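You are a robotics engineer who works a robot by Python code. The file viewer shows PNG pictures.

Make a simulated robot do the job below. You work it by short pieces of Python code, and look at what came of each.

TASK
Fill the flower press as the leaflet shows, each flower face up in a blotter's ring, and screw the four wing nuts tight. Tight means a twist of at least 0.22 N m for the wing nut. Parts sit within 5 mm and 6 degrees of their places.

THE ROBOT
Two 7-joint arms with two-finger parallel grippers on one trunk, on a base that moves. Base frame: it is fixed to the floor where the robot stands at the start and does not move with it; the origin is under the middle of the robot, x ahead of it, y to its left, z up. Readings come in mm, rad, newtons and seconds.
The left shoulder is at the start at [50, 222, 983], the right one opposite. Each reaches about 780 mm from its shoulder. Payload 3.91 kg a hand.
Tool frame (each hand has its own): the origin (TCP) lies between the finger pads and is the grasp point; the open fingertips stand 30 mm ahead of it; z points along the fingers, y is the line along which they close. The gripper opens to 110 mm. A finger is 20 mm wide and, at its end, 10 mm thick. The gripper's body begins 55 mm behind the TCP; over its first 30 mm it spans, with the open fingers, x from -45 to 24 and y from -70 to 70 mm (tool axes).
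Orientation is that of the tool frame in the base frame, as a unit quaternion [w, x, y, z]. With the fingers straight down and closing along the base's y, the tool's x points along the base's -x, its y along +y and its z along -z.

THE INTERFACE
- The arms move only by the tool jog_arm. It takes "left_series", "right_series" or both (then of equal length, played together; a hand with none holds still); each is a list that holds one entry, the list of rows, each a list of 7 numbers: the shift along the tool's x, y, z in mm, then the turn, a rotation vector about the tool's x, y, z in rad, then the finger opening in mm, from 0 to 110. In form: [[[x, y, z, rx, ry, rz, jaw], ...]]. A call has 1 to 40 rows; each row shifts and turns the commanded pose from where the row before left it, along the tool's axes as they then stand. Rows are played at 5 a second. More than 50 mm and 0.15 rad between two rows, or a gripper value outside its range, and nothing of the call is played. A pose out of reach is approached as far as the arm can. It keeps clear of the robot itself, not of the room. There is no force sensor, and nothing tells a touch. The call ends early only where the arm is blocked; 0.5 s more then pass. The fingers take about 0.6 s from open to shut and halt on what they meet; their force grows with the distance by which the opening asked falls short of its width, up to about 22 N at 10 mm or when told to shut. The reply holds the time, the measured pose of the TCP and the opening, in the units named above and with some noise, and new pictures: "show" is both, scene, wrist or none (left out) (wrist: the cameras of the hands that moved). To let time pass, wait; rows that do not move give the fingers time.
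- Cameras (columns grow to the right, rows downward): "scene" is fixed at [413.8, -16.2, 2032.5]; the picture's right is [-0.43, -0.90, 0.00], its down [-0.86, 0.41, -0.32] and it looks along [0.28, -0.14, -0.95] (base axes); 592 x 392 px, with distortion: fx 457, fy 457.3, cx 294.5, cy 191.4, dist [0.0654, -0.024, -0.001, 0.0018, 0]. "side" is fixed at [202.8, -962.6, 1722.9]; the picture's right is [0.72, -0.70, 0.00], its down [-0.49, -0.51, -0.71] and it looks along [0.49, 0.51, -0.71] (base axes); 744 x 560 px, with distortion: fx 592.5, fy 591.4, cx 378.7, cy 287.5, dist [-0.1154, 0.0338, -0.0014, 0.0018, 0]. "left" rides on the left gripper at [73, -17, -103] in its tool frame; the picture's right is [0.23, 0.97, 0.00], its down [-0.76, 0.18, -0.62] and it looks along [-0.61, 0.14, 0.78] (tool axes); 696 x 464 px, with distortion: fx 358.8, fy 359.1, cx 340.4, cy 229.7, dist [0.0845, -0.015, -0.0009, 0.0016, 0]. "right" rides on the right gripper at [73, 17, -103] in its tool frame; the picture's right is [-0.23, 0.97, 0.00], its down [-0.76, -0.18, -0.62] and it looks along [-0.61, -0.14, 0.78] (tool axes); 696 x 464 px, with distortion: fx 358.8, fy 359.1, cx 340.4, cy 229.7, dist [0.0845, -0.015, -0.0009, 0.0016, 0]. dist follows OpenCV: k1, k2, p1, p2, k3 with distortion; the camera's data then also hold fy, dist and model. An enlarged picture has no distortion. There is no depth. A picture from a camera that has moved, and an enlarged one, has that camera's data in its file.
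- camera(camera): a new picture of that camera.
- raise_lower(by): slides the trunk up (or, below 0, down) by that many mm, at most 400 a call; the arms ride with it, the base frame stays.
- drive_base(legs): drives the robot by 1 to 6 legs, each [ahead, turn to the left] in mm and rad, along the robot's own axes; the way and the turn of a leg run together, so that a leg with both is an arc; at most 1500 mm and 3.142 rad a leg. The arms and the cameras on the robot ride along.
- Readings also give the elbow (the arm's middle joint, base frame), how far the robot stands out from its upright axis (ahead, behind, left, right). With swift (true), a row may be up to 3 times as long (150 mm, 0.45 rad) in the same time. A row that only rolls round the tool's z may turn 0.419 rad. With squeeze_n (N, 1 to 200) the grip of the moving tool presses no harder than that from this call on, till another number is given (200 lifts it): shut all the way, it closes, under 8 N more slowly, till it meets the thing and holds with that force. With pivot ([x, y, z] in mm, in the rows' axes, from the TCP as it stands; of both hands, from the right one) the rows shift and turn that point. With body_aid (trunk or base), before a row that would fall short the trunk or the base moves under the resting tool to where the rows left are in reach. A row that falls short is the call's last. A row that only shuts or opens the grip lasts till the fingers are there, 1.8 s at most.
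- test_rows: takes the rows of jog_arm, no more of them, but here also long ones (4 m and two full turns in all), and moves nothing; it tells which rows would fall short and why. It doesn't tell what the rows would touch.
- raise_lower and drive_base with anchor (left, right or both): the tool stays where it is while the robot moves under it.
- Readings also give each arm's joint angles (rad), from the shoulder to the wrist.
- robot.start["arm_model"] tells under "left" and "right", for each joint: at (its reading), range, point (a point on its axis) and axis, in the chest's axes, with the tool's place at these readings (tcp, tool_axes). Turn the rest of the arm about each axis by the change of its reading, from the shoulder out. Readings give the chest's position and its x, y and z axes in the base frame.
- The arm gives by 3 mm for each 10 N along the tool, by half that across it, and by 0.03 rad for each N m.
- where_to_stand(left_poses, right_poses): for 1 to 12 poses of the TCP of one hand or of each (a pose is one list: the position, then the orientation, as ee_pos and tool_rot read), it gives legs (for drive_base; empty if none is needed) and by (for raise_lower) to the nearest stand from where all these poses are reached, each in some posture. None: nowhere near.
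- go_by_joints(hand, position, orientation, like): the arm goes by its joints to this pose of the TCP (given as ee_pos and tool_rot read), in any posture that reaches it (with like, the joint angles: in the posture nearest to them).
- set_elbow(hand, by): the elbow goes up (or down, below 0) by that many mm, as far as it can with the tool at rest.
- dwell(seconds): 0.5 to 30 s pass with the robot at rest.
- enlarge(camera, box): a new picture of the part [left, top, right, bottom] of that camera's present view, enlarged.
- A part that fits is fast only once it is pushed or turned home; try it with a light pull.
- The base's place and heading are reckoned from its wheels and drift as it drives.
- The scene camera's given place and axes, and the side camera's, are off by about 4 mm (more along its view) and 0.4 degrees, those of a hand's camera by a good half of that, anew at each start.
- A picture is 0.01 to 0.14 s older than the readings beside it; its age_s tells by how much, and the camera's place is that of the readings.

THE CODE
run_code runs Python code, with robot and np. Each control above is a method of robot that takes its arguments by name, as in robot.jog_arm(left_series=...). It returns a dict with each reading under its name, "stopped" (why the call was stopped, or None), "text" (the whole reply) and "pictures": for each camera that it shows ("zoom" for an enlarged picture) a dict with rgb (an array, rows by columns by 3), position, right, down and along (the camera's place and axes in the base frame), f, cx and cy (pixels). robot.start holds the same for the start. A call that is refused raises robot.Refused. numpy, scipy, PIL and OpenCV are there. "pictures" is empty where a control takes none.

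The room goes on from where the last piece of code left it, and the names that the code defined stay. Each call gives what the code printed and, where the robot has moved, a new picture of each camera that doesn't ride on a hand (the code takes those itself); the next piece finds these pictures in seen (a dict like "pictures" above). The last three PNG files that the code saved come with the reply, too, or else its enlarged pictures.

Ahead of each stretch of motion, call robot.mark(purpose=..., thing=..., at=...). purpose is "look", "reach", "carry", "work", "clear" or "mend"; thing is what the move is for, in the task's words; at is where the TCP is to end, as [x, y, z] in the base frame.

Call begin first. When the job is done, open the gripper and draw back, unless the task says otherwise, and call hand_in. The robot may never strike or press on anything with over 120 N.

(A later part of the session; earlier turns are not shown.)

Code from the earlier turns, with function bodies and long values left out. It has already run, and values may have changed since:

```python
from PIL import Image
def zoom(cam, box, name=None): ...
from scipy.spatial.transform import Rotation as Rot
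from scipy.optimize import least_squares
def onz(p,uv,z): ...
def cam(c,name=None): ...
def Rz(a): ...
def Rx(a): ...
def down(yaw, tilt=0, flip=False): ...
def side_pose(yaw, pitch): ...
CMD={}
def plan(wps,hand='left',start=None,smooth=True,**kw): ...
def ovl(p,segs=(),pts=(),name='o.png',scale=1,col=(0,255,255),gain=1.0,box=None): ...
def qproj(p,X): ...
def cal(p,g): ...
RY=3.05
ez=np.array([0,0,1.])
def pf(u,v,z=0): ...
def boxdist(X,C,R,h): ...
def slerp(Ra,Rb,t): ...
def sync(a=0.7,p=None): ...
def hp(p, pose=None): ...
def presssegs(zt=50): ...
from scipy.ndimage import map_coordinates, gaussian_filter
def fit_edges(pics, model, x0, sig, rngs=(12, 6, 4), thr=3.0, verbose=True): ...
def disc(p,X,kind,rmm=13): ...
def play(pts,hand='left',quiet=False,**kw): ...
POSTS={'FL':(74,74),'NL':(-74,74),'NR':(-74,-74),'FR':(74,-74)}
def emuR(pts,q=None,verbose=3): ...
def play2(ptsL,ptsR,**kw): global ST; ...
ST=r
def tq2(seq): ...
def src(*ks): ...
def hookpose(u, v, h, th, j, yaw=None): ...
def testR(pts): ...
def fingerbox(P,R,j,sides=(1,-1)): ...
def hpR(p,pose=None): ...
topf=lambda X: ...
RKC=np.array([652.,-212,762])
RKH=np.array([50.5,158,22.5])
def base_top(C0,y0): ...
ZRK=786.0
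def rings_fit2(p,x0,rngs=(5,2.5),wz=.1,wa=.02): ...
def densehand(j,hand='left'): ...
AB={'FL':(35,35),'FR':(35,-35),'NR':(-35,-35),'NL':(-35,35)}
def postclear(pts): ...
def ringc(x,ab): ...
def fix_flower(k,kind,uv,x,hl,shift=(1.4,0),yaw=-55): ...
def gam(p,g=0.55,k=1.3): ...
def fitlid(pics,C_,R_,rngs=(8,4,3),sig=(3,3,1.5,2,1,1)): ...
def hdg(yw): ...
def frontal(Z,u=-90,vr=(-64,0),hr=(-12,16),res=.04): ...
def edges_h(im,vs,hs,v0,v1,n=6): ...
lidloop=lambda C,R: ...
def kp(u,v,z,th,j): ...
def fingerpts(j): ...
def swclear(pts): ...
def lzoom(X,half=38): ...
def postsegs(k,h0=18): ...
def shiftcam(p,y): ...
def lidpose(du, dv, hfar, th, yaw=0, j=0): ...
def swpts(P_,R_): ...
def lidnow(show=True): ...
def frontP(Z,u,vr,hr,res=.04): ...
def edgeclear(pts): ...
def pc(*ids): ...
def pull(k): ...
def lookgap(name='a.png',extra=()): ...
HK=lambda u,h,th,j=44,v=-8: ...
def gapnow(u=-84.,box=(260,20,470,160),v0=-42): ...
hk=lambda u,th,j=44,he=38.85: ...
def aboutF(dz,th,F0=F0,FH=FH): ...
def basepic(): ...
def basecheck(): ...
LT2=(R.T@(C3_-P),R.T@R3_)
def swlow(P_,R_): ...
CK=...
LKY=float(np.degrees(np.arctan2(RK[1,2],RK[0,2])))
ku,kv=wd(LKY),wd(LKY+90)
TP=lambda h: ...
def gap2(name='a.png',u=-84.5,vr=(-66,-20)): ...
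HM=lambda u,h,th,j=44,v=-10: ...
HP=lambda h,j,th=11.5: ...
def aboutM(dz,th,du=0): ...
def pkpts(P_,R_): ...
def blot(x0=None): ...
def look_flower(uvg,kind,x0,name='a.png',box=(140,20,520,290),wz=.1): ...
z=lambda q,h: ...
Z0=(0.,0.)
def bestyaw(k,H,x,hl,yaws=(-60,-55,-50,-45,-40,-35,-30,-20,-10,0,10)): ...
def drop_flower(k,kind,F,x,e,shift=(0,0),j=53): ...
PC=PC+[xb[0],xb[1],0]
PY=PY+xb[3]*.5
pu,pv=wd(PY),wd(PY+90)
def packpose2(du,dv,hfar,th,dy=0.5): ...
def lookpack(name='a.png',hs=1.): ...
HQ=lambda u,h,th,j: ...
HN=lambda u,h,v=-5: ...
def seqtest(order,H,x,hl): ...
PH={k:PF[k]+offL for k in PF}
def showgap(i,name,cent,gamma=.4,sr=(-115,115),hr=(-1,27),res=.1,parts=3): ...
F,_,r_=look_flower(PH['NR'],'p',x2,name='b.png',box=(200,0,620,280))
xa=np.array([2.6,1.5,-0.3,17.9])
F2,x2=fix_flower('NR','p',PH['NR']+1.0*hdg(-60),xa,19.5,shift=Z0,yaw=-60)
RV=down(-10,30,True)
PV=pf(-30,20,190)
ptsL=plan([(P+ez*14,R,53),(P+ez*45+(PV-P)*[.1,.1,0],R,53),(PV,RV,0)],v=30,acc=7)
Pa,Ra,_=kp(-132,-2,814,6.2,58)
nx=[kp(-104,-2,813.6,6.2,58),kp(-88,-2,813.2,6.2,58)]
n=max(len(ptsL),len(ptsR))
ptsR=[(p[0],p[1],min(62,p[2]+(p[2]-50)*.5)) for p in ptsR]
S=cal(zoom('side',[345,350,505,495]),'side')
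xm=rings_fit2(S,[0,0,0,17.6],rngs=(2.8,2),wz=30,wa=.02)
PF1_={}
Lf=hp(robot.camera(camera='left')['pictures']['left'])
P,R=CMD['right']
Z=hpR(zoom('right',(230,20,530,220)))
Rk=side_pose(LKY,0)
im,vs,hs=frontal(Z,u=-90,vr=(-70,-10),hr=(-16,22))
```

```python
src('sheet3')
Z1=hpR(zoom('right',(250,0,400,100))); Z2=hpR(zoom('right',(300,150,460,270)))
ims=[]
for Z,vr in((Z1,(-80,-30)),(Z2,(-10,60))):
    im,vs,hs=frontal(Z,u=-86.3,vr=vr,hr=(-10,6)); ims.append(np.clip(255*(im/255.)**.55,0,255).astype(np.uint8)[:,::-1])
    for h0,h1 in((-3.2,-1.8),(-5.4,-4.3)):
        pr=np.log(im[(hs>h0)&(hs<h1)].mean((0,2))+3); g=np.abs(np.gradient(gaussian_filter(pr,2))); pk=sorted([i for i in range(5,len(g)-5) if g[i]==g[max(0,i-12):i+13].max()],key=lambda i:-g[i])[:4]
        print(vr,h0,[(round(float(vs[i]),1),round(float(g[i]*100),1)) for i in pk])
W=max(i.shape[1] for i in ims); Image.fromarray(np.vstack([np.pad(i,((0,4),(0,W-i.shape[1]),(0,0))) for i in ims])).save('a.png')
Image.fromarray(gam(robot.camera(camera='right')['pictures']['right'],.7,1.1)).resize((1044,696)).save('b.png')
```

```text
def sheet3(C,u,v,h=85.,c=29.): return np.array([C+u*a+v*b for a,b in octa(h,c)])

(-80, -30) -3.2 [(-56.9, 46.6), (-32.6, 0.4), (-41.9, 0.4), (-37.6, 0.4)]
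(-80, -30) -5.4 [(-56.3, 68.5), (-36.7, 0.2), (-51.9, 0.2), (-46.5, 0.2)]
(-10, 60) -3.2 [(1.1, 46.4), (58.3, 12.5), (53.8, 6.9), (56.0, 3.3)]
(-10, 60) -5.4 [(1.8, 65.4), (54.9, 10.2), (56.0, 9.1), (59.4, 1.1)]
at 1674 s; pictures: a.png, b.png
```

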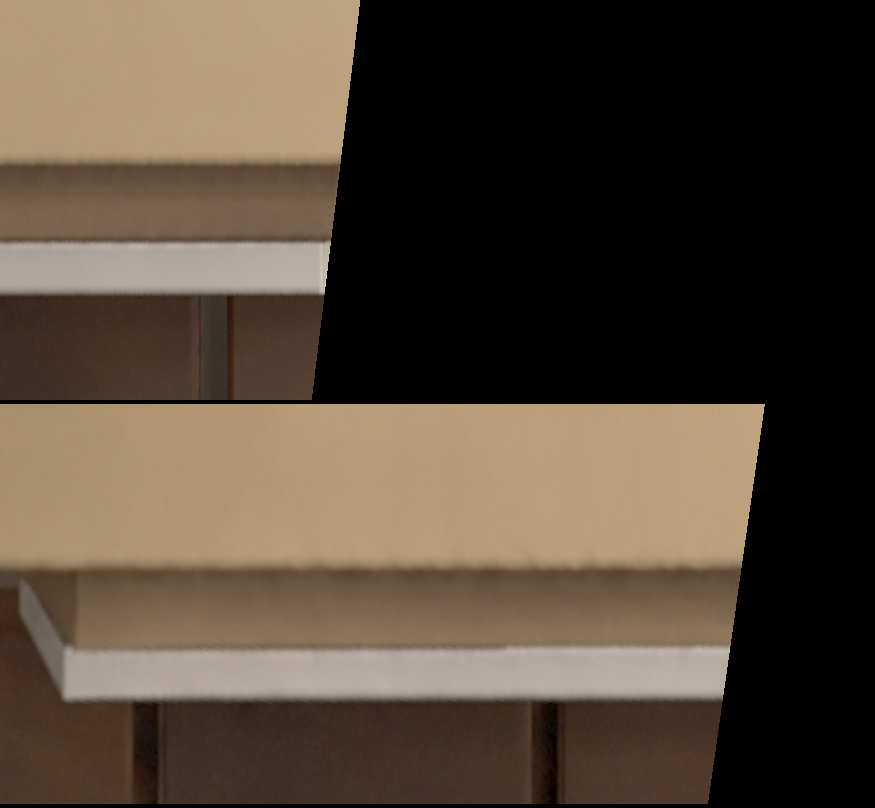

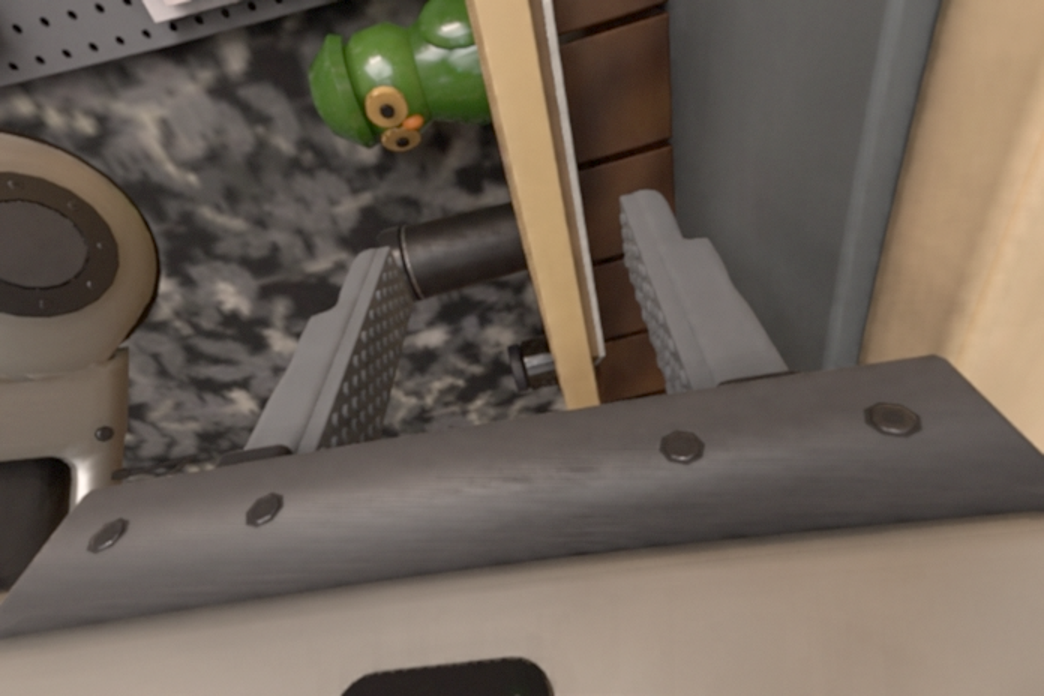

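```python
b=plan([kp(-104,-2,813.6,6.2,62),kp(-87,-2,813.1,6.2,62)],hand='right',v=14,acc=6); print(swclear(b),edgeclear(b))
play(b+[(b[-1][0],b[-1][1],62)]+[(b[-1][0],b[-1][1],j) for j in(54,46,38,30,23,17,0)],hand='right',squeeze_n=200)
P,R=CMD['right']
Sl=cal(zoom('side',[215,265,385,400]),'side'); Cc=cal(zoom('scene',[290,170,410,280]),'scene')
C3,R3=fitlid([Sl,Cc],P+R@[-2,-3,88],R,sig=(3,3,1.5,2,1,1)); print('lid in tool',R.T@(C3-P),np.degrees(Rot.from_matrix(R.T@R3).as_rotvec()))
ovl(Sl,lidloop(C3,R3),name='a.png',scale=1.2)
Z=hpR(zoom('right',(200,0,470,180))); ovl(Z,fingerbox(P,R,ST['right_opening']),name='b.png',scale=1.2,gain=1.3)
sync(0.5,cam('left'))
Lf=hp(robot.camera(camera='left')['pictures']['left'])
LB={k:lzoom(pf(a,b,55)) for k,(a,b) in POSTS.items()}; print(LB,ST['left_opening'])
LZ0={k:hp(zoom('left',LB[k])) for k in LB}; LW0=hp(zoom('left',(120,0,570,300)))
ims=[]
for k in('FL','FR','NL','NR'):
    ovl(LZ0[k],postsegs(k),name='t.png',scale=.75,gain=1.3); ims.append(np.array(Image.open('t.png')))
Image.fromarray(np.vstack([np.hstack(ims[:2]),np.hstack(ims[2:])])).save('c.png')
```

```text
[14.5, 7.3, 6.5, 5.5, 4.9] [23.2, 15.1, 9.9, 9.6, 4.4]
t=1682.0 P [ 564.8 -276.5  813.6] dP [0.11 0.42 0.5 ] dR [ 0.03  0.34 -0.16] jaw 17.1 q [ 0.6  -0.01 -1.59  1.68 -0.63 -0.61 -0.33] elb [ 138. -444.  828.] chest z 1070.3
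fit [ 2.3  -0.11 -1.39 -0.    0.43  0.09] n [147, 177] med 0.55
lid [ 654.58 -270.57  805.19] yaw 2.91 tilt 5.77 roll 0.09
lid in tool [-1.78 -1.87 90.43] [0.43 0.   0.09]
sync [-0.07  0.46 -0.  ] [ 0.16 -0.15 -0.09]
{'FL': (194, 0, 308, 76), 'NL': (178, 206, 292, 282), 'NR': (376, 225, 490, 301), 'FR': (412, 19, 526, 95)} 0.0
at 1685 s; pictures: scene, side, b.png, t.png, c.png
```

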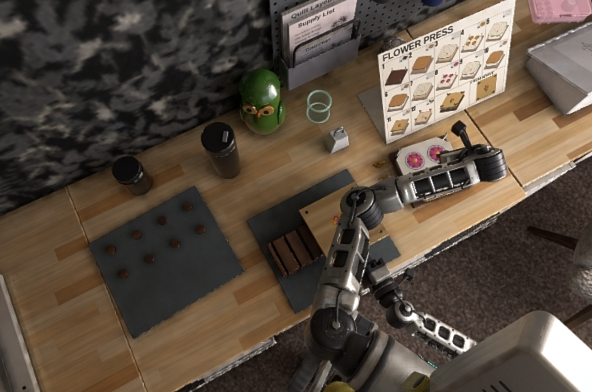

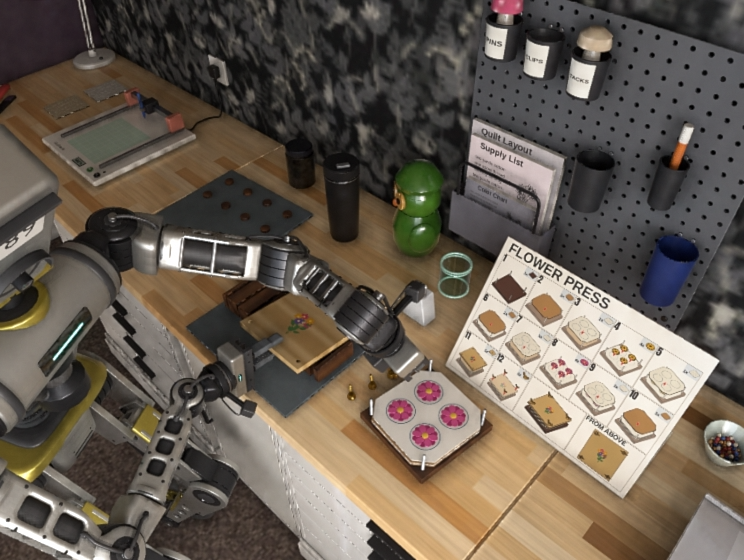

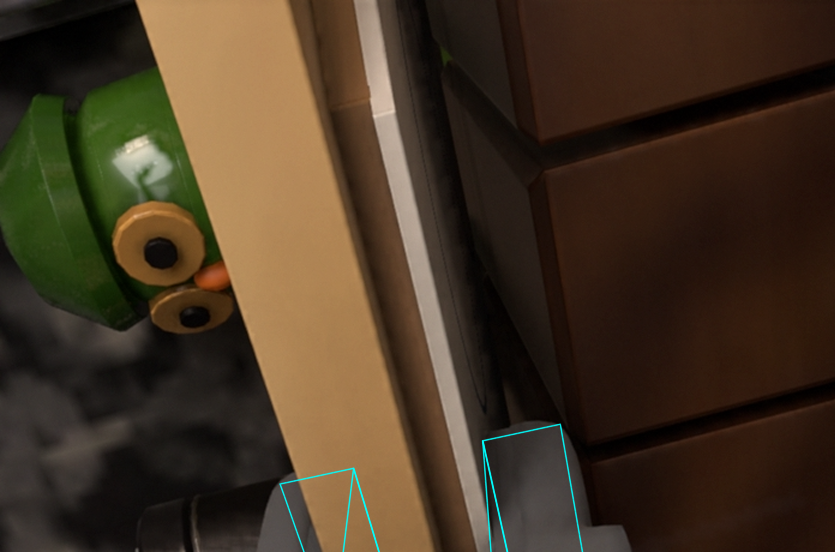

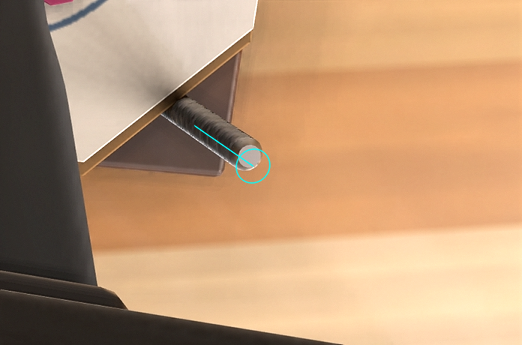

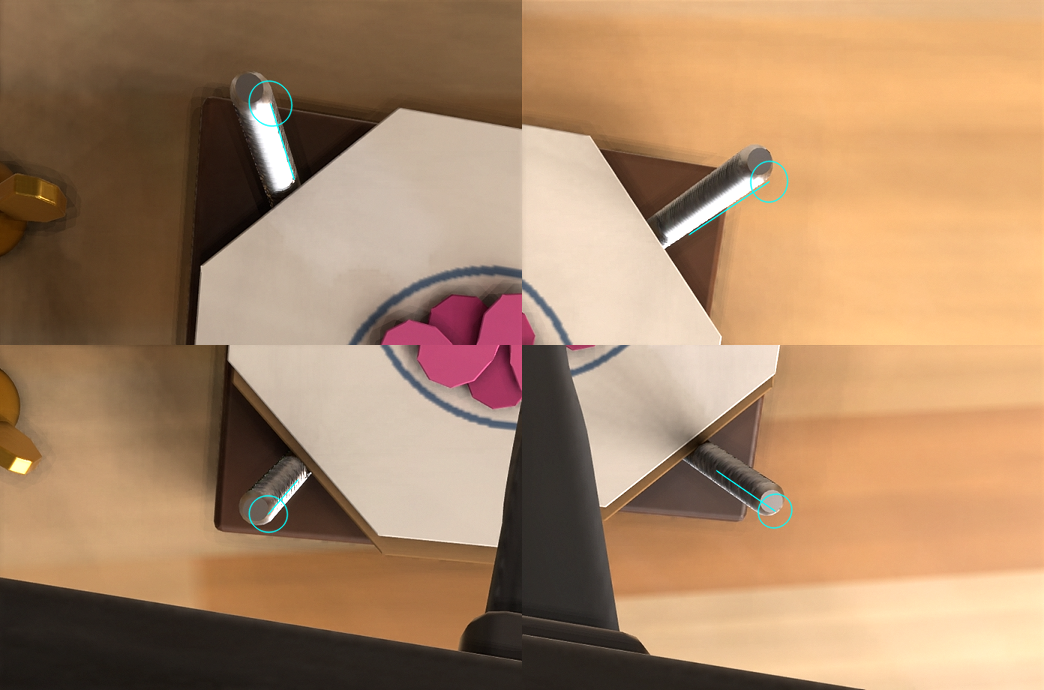

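```python
LT=(R.T@(C3-P)*[1,1,1],R.T@R3); LT=(LT[0]+[0,.6,0],Rx(-0.3)); print(np.degrees(Rot.from_matrix(LT[1]).as_rotvec()),np.degrees(Rot.from_matrix(LT2[1]).as_rotvec()))
pick={'FL':(249,87),'FR':(237,160),'NL':(262,165),'NR':(250,156)}
an=np.arange(32)*np.pi/16; CIR=np.stack([np.cos(an),np.sin(an),0*an],1); TAN=np.stack([-np.sin(an),np.cos(an),0*an],1)
TIP={}
for k in pick:
    X0=onz(LZ0[k],(np.array(pick[k])+.5)/.75-.5,PC[2]+49.5)
    x=fit_edges([LZ0[k]],lambda x,p:(X0+[x[0],x[1],0]+CIR*(2+x[2]),TAN),[0,0,0],(1,1,.3),rngs=(4,3),thr=1.5,verbose=False)
    X1=X0+[x[0],x[1],0]; TIP[k]=qproj(LZ0[k],X1)[0]; print(k,x,topf(X1))
f=lambda y:np.concatenate([(qproj(shiftcam(LZ0[k],y),pf(*POSTS[k],49.5))[0]-TIP[k]) for k in TIP]+[y/np.array([5,5,5,2,.25,.25])])
s=least_squares(f,np.zeros(6)); YL=s.x; print(YL,s.fun.round(1))
P,R=CMD['right']; H=lidpose(0,0,63,7.0)
ptsC=plan([(P+ez*14,R,0),(P+np.array([8,-45,33]),R,0),(H[0]+np.array([-8,120,6]),H[1],0),(H[0]+np.array([0,25,2]),H[1],0),H],hand='right',v=36,acc=8); print(len(ptsC),testR(ptsC),H[0])
print([round(float(boxdist(swpts(*p[:2]),PC+[0,0,15],Rz(PY),[78,78,34.5]).min()),1) for p in ptsC]); print([round(float(swpts(*p[:2])[:,2].min()),1) for p in ptsC]); print(edgeclear([(p[0],p[1],17) for p in ptsC]))
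dn=[lidpose(0,0,h,7.0) for h in(55,50,45,40,35,30,27)]; print(testR(ptsC+dn),edgeclear([(p[0],p[1],17) for p in dn]))
Image.fromarray(LW0['rgb']).save('a.png')
```

```text
[-0.3  0.   0. ] [-0.61 -0.12  0.11]
FL [-0.12 -0.   -0.02] [75.54 77.1  49.5 ]
FR [-0.12 -0.07  0.  ] [ 76.72 -71.97  49.5 ]
NL [-0.03  0.25  0.29] [-73.56  75.22  49.5 ]
NR [0.01 0.13 0.02] [-72.36 -73.13  49.5 ]
[-1.59 -1.79 -1.63 -0.55 -0.14  0.32] [ 0.7  1.1  0.8  0.1 -2.1  0.4  0.6 -1.8 -0.3 -0.4 -0.3 -0.3 -0.6  1.3]
13 every row is in reach [ 609.66 -577.38  845.47]
[136.9, 132.5, 112.9, 84.7, 52.3, 22.2, 11.7, 11.5, 10.4, 10.0, 8.7, 7.5, 6.9]
[790.1, 803.4, 811.9, 816.1, 818.0, 819.0, 819.4, 819.2, 818.1, 816.5, 815.2, 814.0, 813.3]
[12.1, 25.4, 33.8, 38.3, 40.6, 42.2, 43.1, 48.3, 47.2, 45.6, 44.2, 43.0, 42.4]
every row is in reach [34.4, 29.4, 24.4, 19.4, 14.4, 9.4, 6.4]
at 1687 s; pictures: scene, side, a.png
```

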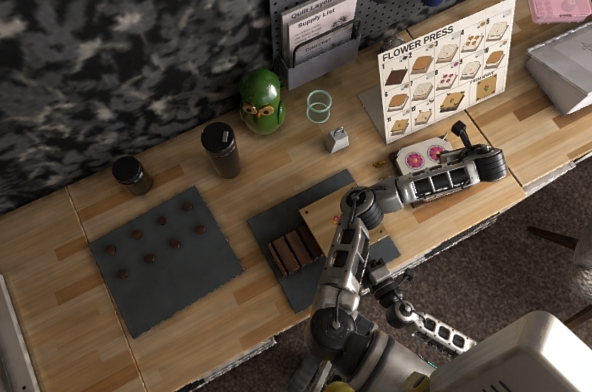

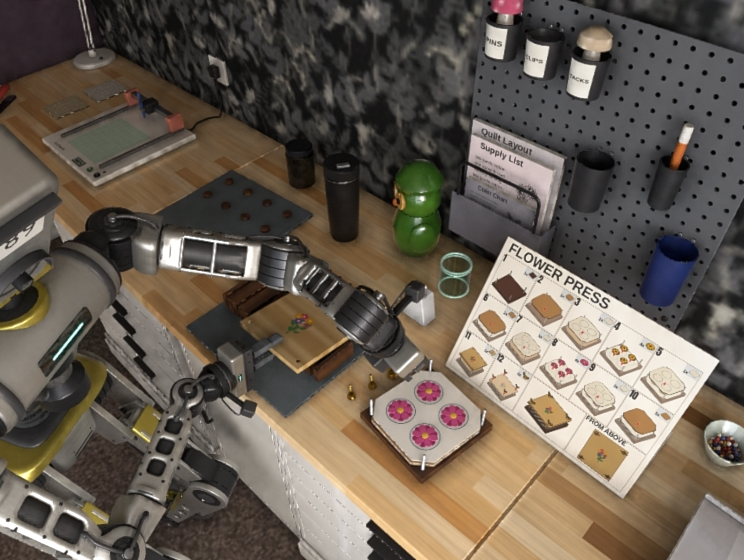

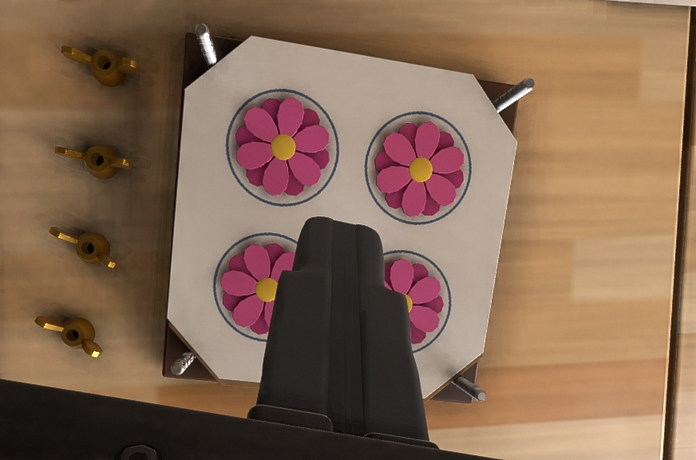

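```python
H=lidpose(0,0,66,7.0)
ptsC=plan([(P+ez*14,R,0),(P+np.array([8,-45,35]),R,0),(H[0]+np.array([-8,120,6]),H[1],0),(H[0]+np.array([0,25,2]),H[1],0),H],hand='right',v=36,acc=8)
robot.mark(purpose='mend',thing='lid',at=[float(v) for v in lidpose(0,0,27,7.0)[0]])
play(ptsC,hand='right')
Cl,Rl,Cs,Rs=lidnow()
```

```text
t=1690.4 P [ 609.8 -578.7  851.1] dP [ 0.14 -1.32  2.63] dR [-0.08  0.42  0.09] jaw 17.1 q [ 1.    0.15 -1.37  1.22 -0.29 -0.1  -0.26] elb [ 134. -544.  914.] chest z 1069.8
left picture shift [[-0.11, -0.03, 0.89], [0.14, 0.13, 0.95]]
fit [-1.71  0.03 -0.45  0.02 -0.16 -0.29] n [147] med 0.29
lid [ 697.64 -584.53  838.73] yaw -5.69 tilt 7.16 roll -0.28
fit [ 0.05  0.04 -0.4  -0.06 -0.29 -0.25] n [21, 21, 29, 24, 151] med 0.66
lid [ 697.69 -584.48  838.33] yaw -5.75 tilt 7.46 roll -0.54
fit [-0.6  -0.98  0.64  0.11  0.56  0.47] n [190, 156] med 0.53
lid [ 697.08 -585.47  838.97] yaw -5.64 tilt 6.89 roll -0.07
left {'FL': [-1.81, -0.21, 63.89], 'NL': [-0.56, -0.09, 83.09], 'NR': [-0.5, -0.08, 84.47], 'FR': [-1.75, -0.2, 65.27]}
fixed {'FL': [-2.23, -1.05, 65.85], 'NL': [-1.16, -1.22, 83.61], 'NR': [-0.96, -1.22, 83.78], 'FR': [-2.03, -1.05, 66.02]}
at 1695 s; pictures: scene, side, a.png, b.png, t.png
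```

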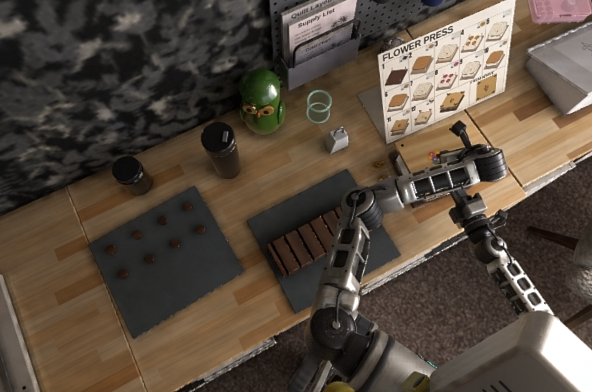

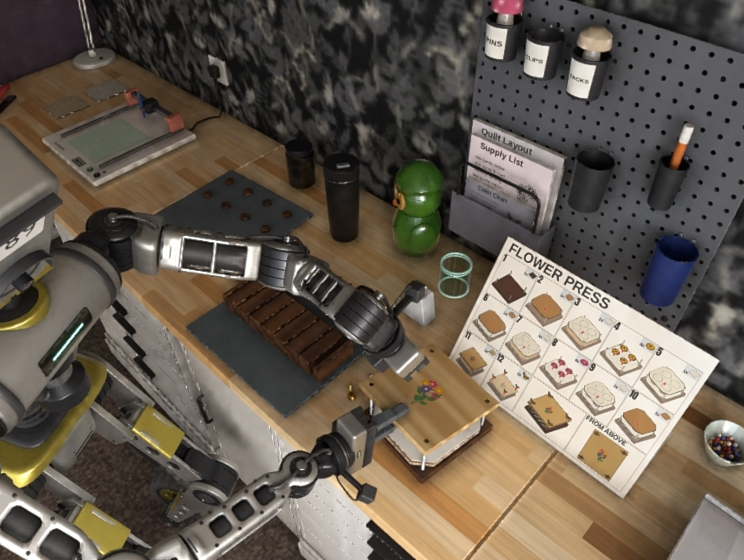

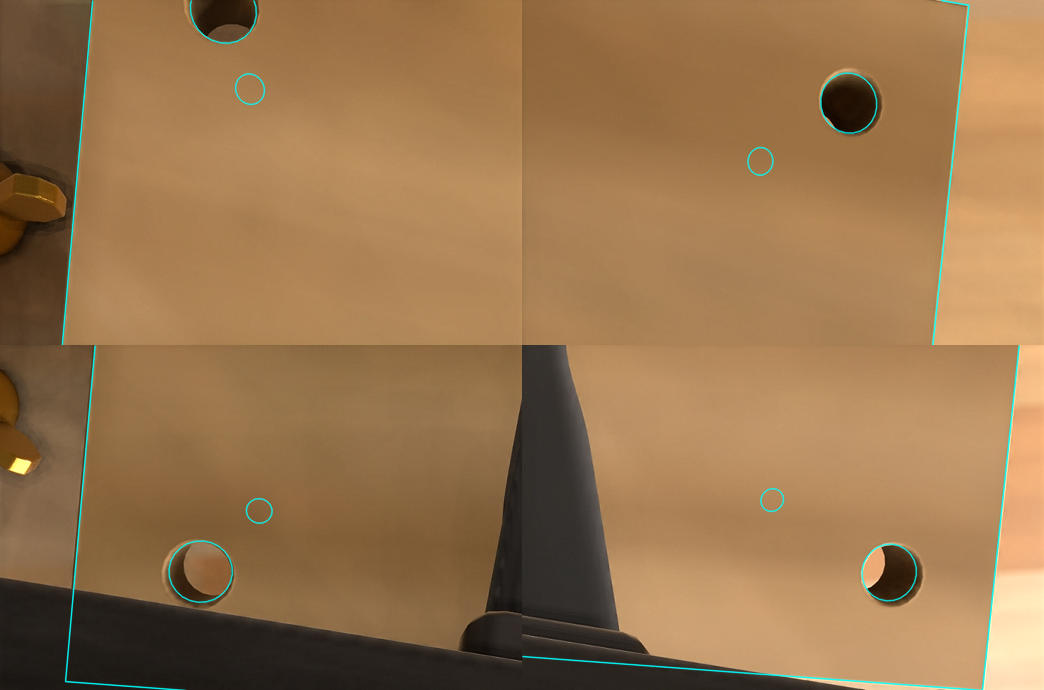

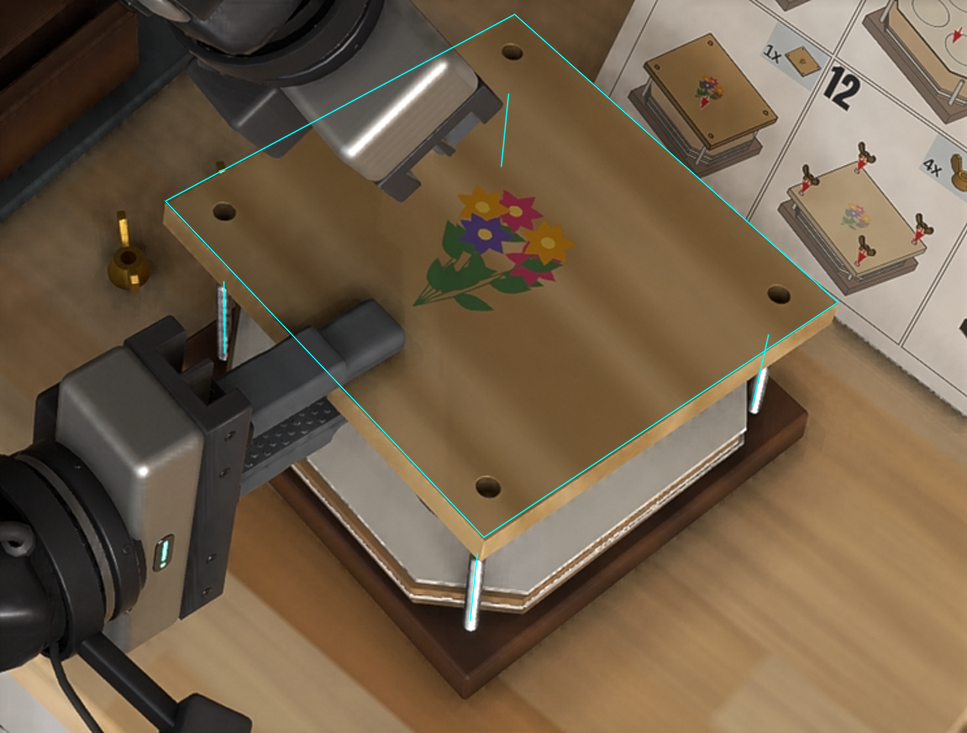

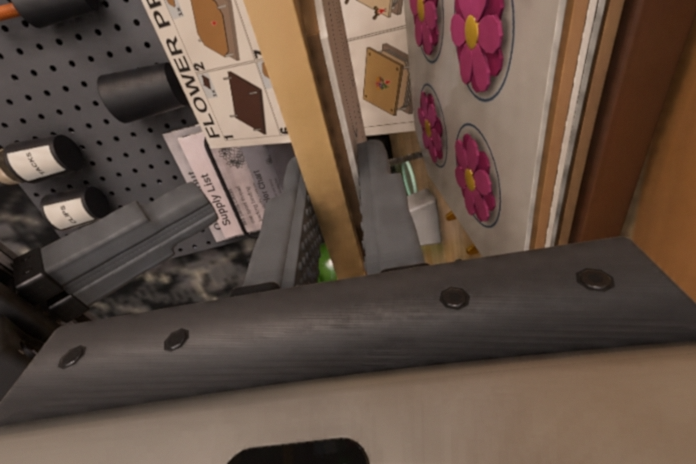

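```python
P,R=CMD['right']; Cm=(Cl+Cs)/2; LT=(R.T@(Cm-P),R.T@slerp(Rl,Rs,.5)); BP0=basepic()
D=pu*1.3+pv*0.45
pts=[(P+D*min(1,(i+1)/2)-ez*d,R,0) for i,d in enumerate((1.5,4,7,10,13,15.5,18,20))]
play(pts,hand='right'); basecheck()
Cl,Rl,Cs,Rs=lidnow()
```

```text
t=1699.4 P [ 611.7 -577.3  830.1] dP [ 0.7  -0.24  1.63] dR [-0.08  0.42  0.09] jaw 17.1 q [ 0.94  0.12 -1.31  1.15 -0.35 -0.05 -0.29] elb [ 139. -530.  898.] chest z 1069.8
base shift px (np.int64(0), np.int64(0), 0.99)
left picture shift [[-0.16, 0.01, 0.9], [0.04, 0.12, 1.0]]
fit [ 1.03  0.76 -0.74  0.02  0.09  0.11] n [192] med 0.29
lid [ 699.76 -583.9   817.91] yaw -5.68 tilt 7.09 roll -0.19
fit [ 0.05 -0.07  0.15  0.05 -0.16  0.04] n [25, 24, 30, 29, 189] med 0.52
lid [ 699.8  -583.96  818.06] yaw -5.63 tilt 7.25 roll -0.15
fit [-0.45 -1.14  0.66  0.    0.39  0.13] n [199, 143] med 0.48
lid [ 699.35 -585.1   818.72] yaw -5.63 tilt 6.86 roll -0.02
left {'FL': [0.2, 0.72, 44.38], 'NL': [1.39, 0.52, 63.04], 'NR': [1.64, 0.52, 63.44], 'FR': [0.45, 0.72, 44.77]}
fixed {'FL': [-0.01, -0.44, 45.7], 'NL': [1.05, -0.65, 63.37], 'NR': [1.26, -0.65, 63.42], 'FR': [0.2, -0.44, 45.75]}
at 1704 s; pictures: scene, side, a.png, b.png, t.png
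```

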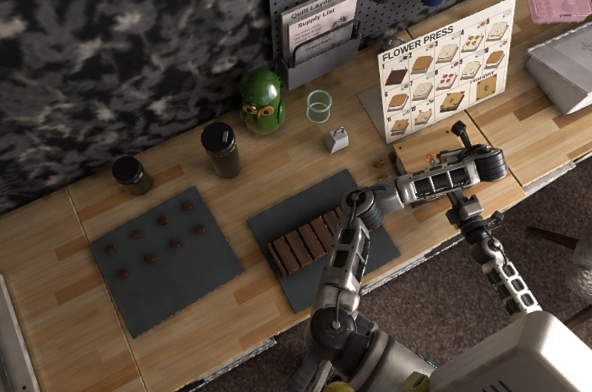

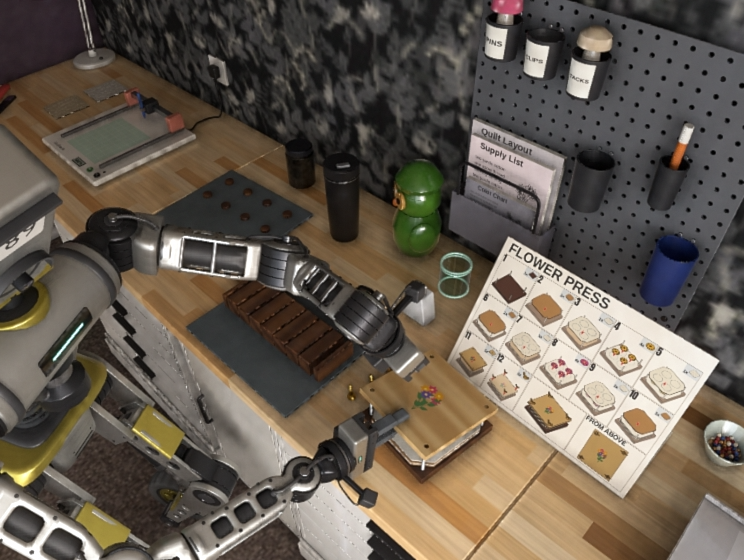

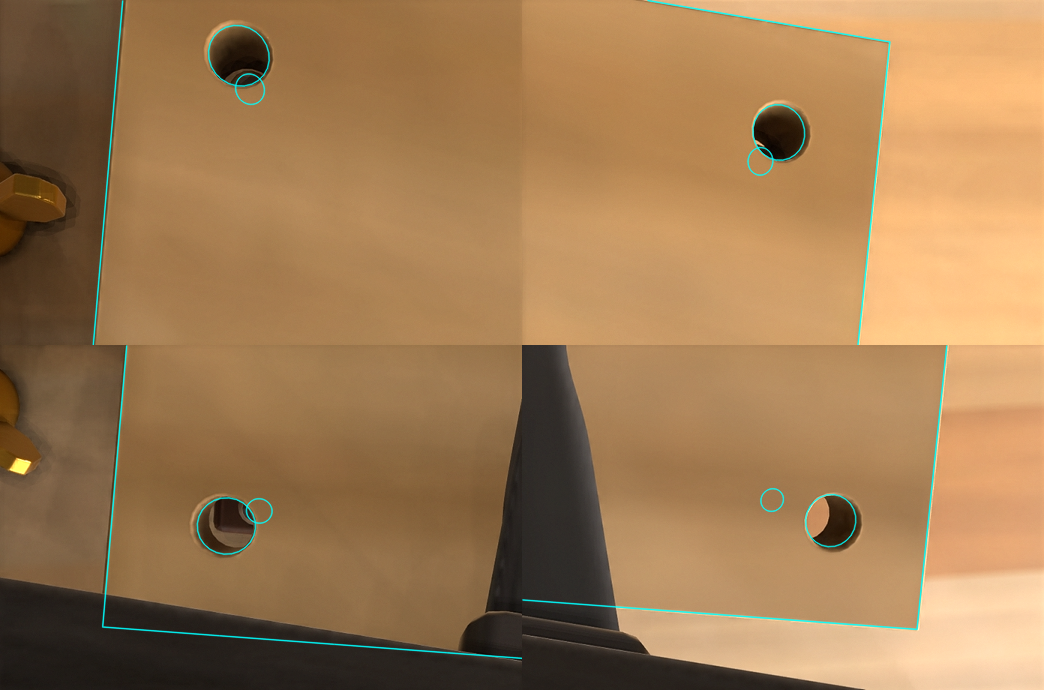

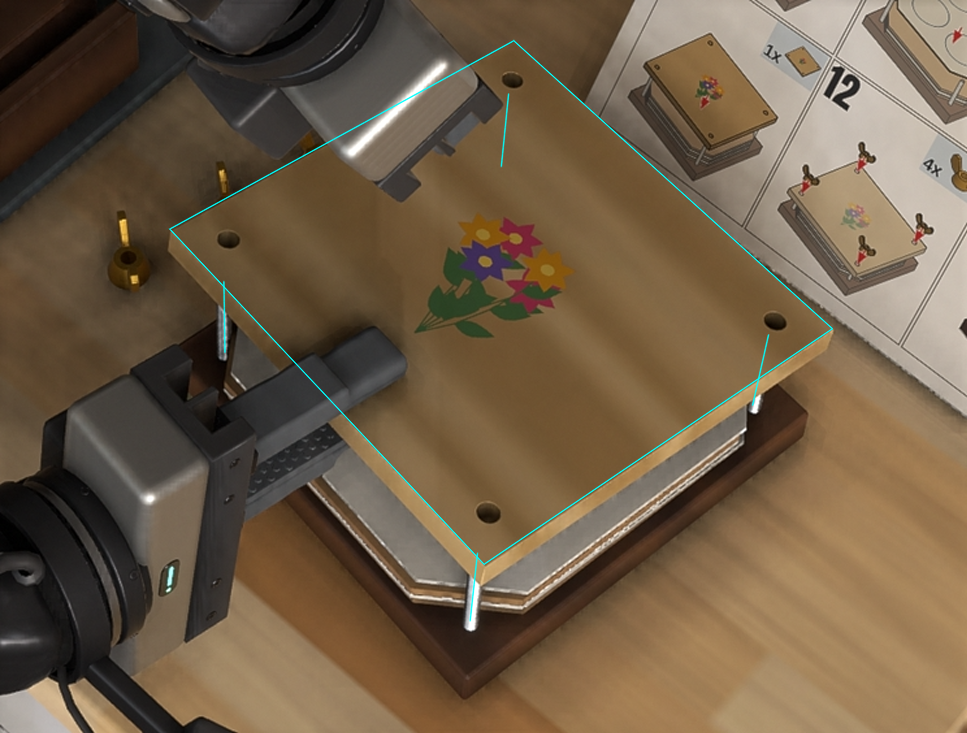

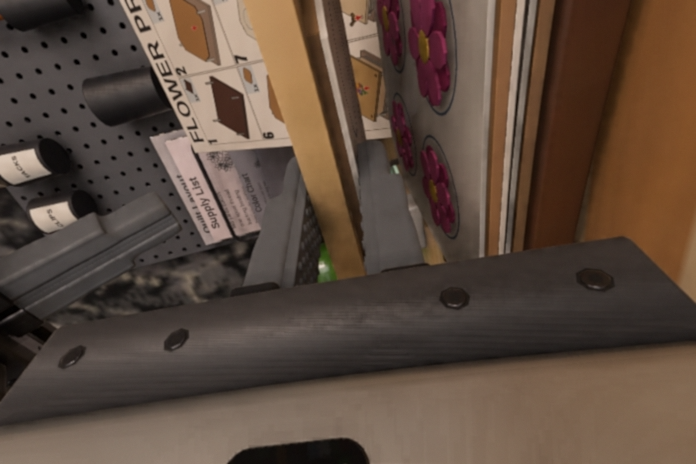

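```python
P,R=CMD['right']
D=-pu*0.85-pv*0.15
pts=[(P+D*min(1,(i+1)/3)-ez*d,R,0) for i,d in enumerate((1.2,3.2,5.6,8,10.4,12.6,14.6,16.2))]; print(edgeclear([(p[0],p[1],17) for p in pts]))
play(pts,hand='right'); basecheck()
Cl,Rl,Cs,Rs=lidnow()
Z=hpR(zoom('right',(300,0,600,200)))
im,vs,hs=frontP(Z,-84.9,(-66,0),(-4,30))
for v0 in(-50,-35): print(v0,edges_h(im,vs,hs,v0,v0+6,10))
P,R=CMD['right']; ovl(Z,fingerbox(P,R,17.1),name='c.png',scale=1.3,gain=1.4)
print('pad tip by CMD',topf(P+R@[0,8.55,30]),'pitch',np.degrees(np.arcsin(-R[2,2])))
```

```text
[24.2, 22.2, 19.8, 17.4, 15.0, 12.8, 10.8, 9.2]
t=1708.1 P [ 609.9 -577.5  813.4] dP [-0.24 -0.37  1.13] dR [ 0.03  0.42 -0.03] jaw 17.1 q [ 0.88  0.1  -1.26  1.11 -0.39 -0.01 -0.32] elb [ 140. -517.  886.] chest z 1069.8
base shift px (np.int64(0), np.int64(0), 0.99)
left picture shift [[-0.18, 0.05, 0.88], [0.05, 0.23, 1.0]]
fit [ 0.47  0.47 -0.7   0.04 -0.2   0.14] n [189] med 0.54
lid [ 698.33 -584.25  801.75] yaw -5.66 tilt 7.37 roll -0.16
fit [ 0.03  0.1  -0.05  0.03  0.03 -0.13] n [23, 32, 32, 30, 184] med 0.61
lid [ 698.35 -584.15  801.69] yaw -5.63 tilt 7.34 roll -0.29
fit [ 0.11 -0.62  0.33  0.    0.55  0.44] n [174, 172] med 0.52
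lid [ 698.47 -584.77  802.03] yaw -5.62 tilt 6.79 roll 0.14
left {'FL': [-1.27, 0.38, 27.7], 'NL': [-0.06, 0.17, 46.62], 'NR': [0.25, 0.17, 47.38], 'FR': [-0.97, 0.38, 28.46]}
fixed {'FL': [-0.89, -0.18, 29.3], 'NL': [0.15, -0.4, 46.81], 'NR': [0.33, -0.4, 46.44], 'FR': [-0.71, -0.17, 28.93]}
-50 [(26.56, 15.5), (18.88, 14.4), (16.92, 17.4), (15.92, 15.5), (11.92, 25.2), (9.72, 38.1), (8.0, 30.2), (6.04, 24.5), (5.48, 24.7), (1.6, 25.0)]
-35 [(27.8, 15.8), (18.96, 13.8), (17.0, 15.5), (15.96, 16.7), (11.92, 24.6), (9.72, 42.6), (8.12, 31.9), (6.12, 23.7), (5.52, 21.4), (1.64, 24.5)]
pad tip by CMD [-59.42  -1.48  42.08] pitch 6.699999999999996
at 1713 s; pictures: scene, side, b.png, t.png, c.png
```

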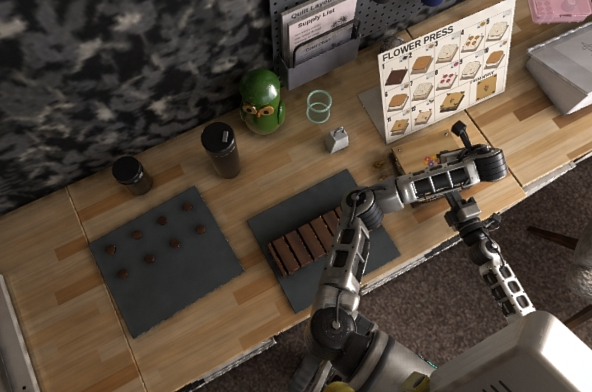

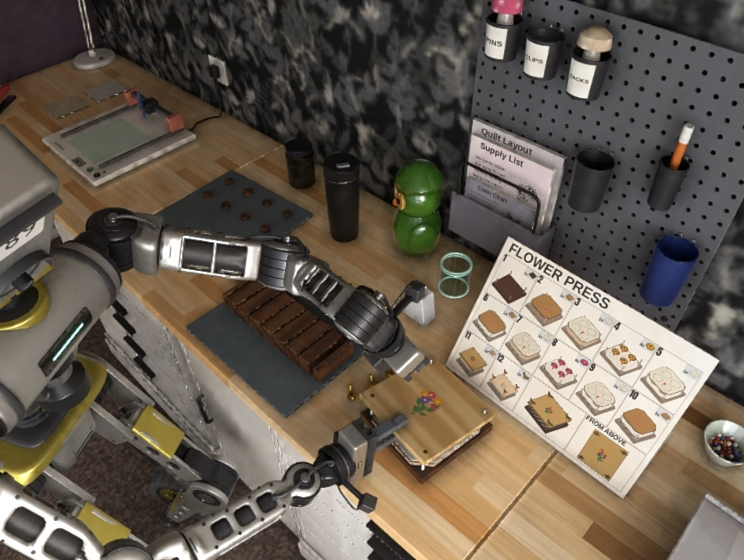

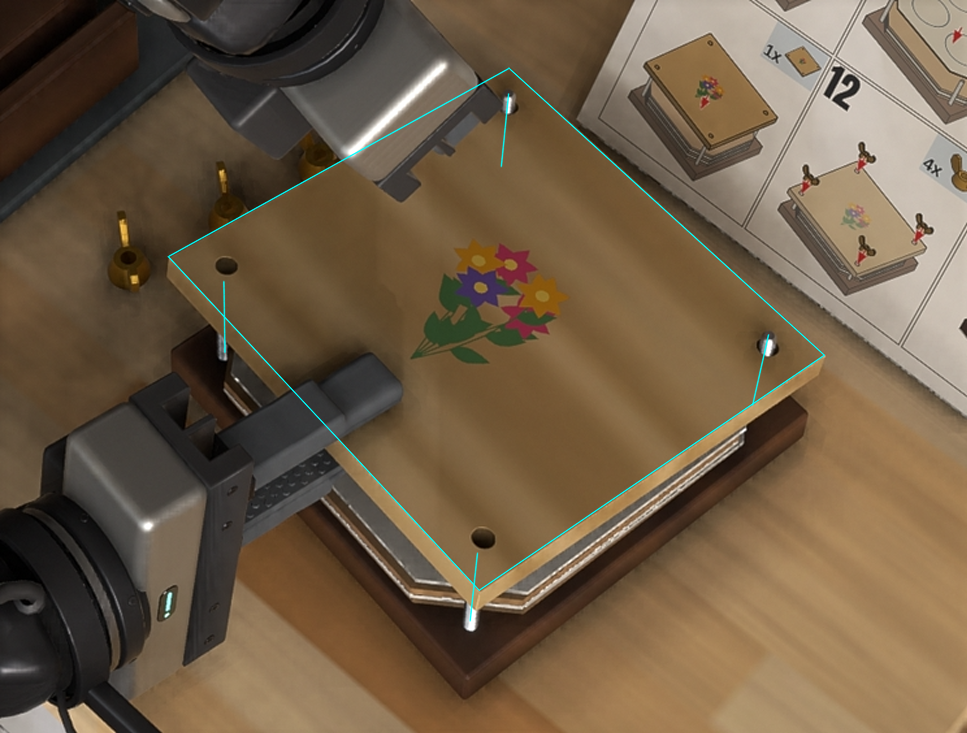

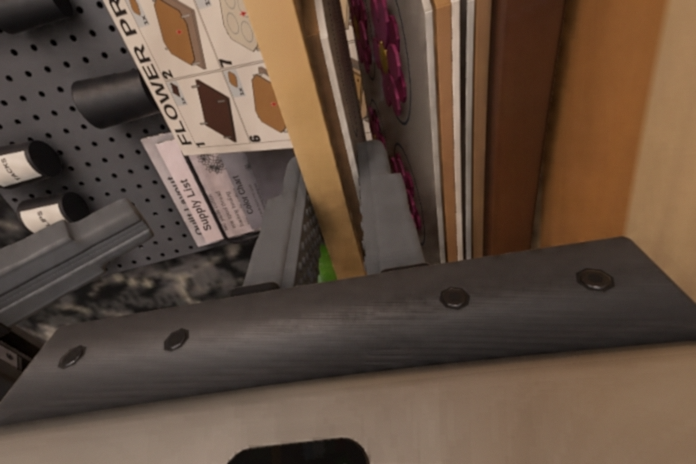

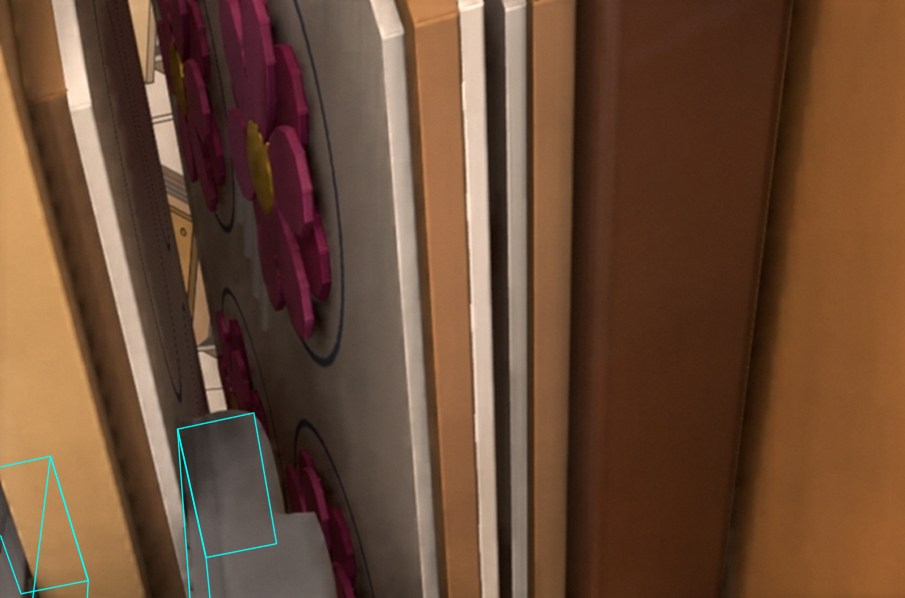

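```python
P,R=CMD['right']; CMD['right']=(P-ez*1.3,R); P,R=CMD['right']; t0=topf(P+R@[0,8.55,30]); yw=np.degrees(np.arctan2(R[1,2],R[0,2])); print(t0,yw)
HP=lambda u,h,th,j:hookpose(u,t0[1],h,th,j,yaw=yw)
A=[HP(t0[0]-.05,39.8,6.8,17.1)[:2]+(0,),HP(t0[0]-.1,38.7,6.8,17.1)[:2]+(0,),HP(t0[0]-.1,37.9,6.9,17.1)[:2]+(14,),HP(t0[0]-.2,37.3,7.0,20),HP(t0[0]-.3,36.4,7.3,23),HP(t0[0]-.4,35.4,7.6,26),HP(t0[0]-.5,34.5,7.9,29),HP(t0[0]-.6,33.8,8.2,31),HP(t0[0]-1.4,33.4,8.5,31)]
B=[HP(u,h,th,31) for u,h,th in((-63,32.9,9),(-66.5,32.2,9.5),(-70.5,31.6,10),(-74.5,31,10.7),(-78,30.6,11.3),(-80.5,30.3,11.8))]
for p_ in A+B:
    X=np.array([topf(q) for q in p_[0]+fingerpts(max(p_[2],17.1))@p_[1].T]); m=X[:,0]>-89
    print(topf(p_[0]).round(1),round(p_[2],1),'lowest over pack',round(X[m,2].min()-17.6,1),'rail',round((p_[0]+densehand(p_[2],'right')@p_[1].T)[:,2].min()-740,1))
print(testR(A+B))
robot.mark(purpose='mend',thing='lid',at=[float(v) for v in HP(-99,27,13,31)[0]])
play(A+B,hand='right'); basecheck()
Z=hpR(zoom('right',(260,0,560,200))); ovl(Z,fingerbox(*CMD['right'],31),name='b.png',scale=1.4,gain=1.4)
im,vs,hs=frontP(Z,-84.9,(-66,0),(-4,50))
for v0 in(-35,-20): print(v0,edges_h(im,vs,hs,v0,v0+6,14))
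```

```text
[-59.42  -1.48  40.78] -5.706854231018893
[-88.3  -1.5  51.8] 0 lowest over pack 11.3 rail 7.0
[-88.3  -1.5  50.7] 0 lowest over pack 10.2 rail 5.9
[-88.3  -1.5  50. ] 14 lowest over pack 9.4 rail 5.3
[-88.2  -1.5  50.9] 20 lowest over pack 8.9 rail 6.3
[-88.   -1.5  51.6] 23 lowest over pack 8.1 rail 7.4
[-87.8  -1.5  52.3] 26 lowest over pack 7.2 rail 8.3
[-87.6  -1.5  53. ] 29 lowest over pack 6.5 rail 9.4
[-87.5  -1.5  53.4] 31 lowest over pack 5.9 rail 10.2
[-88.2  -1.5  53.2] 31 lowest over pack 5.6 rail 10.3
[-90.2  -1.5  52.9] 31 lowest over pack 5.3 rail 10.6
[-93.5  -1.5  52.4] 31 lowest over pack 4.6 rail 10.7
[-97.4  -1.5  52.1] 31 lowest over pack 4.0 rail 10.9
[-101.1   -1.5   51.8] 31 lowest over pack 3.4 rail 11.4
[-104.4   -1.5   51.7] 31 lowest over pack 3.0 rail 12.0
[-106.7   -1.5   51.6] 31 lowest over pack 2.7 rail 12.5
every row is in reach
t=1718.6 P [ 593.8 -575.9  812.7] dP [ 2.04 -0.61  2.89] dR [ 0.15 -0.25 -0.02] jaw 31.2 q [ 0.99  0.19 -1.44  1.23 -0.27 -0.12 -0.24] elb [ 124. -544.  912.] chest z 1069.8
base shift px (np.int64(0), np.int64(0), 0.96)
-35 [(37.28, 18.1), (33.68, 25.1), (31.36, 44.1), (27.72, 22.8), (26.64, 18.7), (17.0, 16.3), (14.96, 15.5), (13.96, 16.1), (9.88, 19.8), (7.6, 36.4), (6.0, 27.6), (3.96, 20.6), (3.32, 17.3), (-0.64, 21.4)]
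-20 [(49.84, 29.5), (37.36, 15.7), (33.68, 21.3), (31.36, 42.6), (30.76, 5.3), (17.0, 13.3), (15.0, 13.3), (13.96, 13.7), (9.88, 18.5), (7.6, 34.7), (6.04, 26.2), (3.96, 19.5), (3.32, 15.2), (-0.64, 20.1)]
at 1719 s; pictures: scene, side, b.png
```

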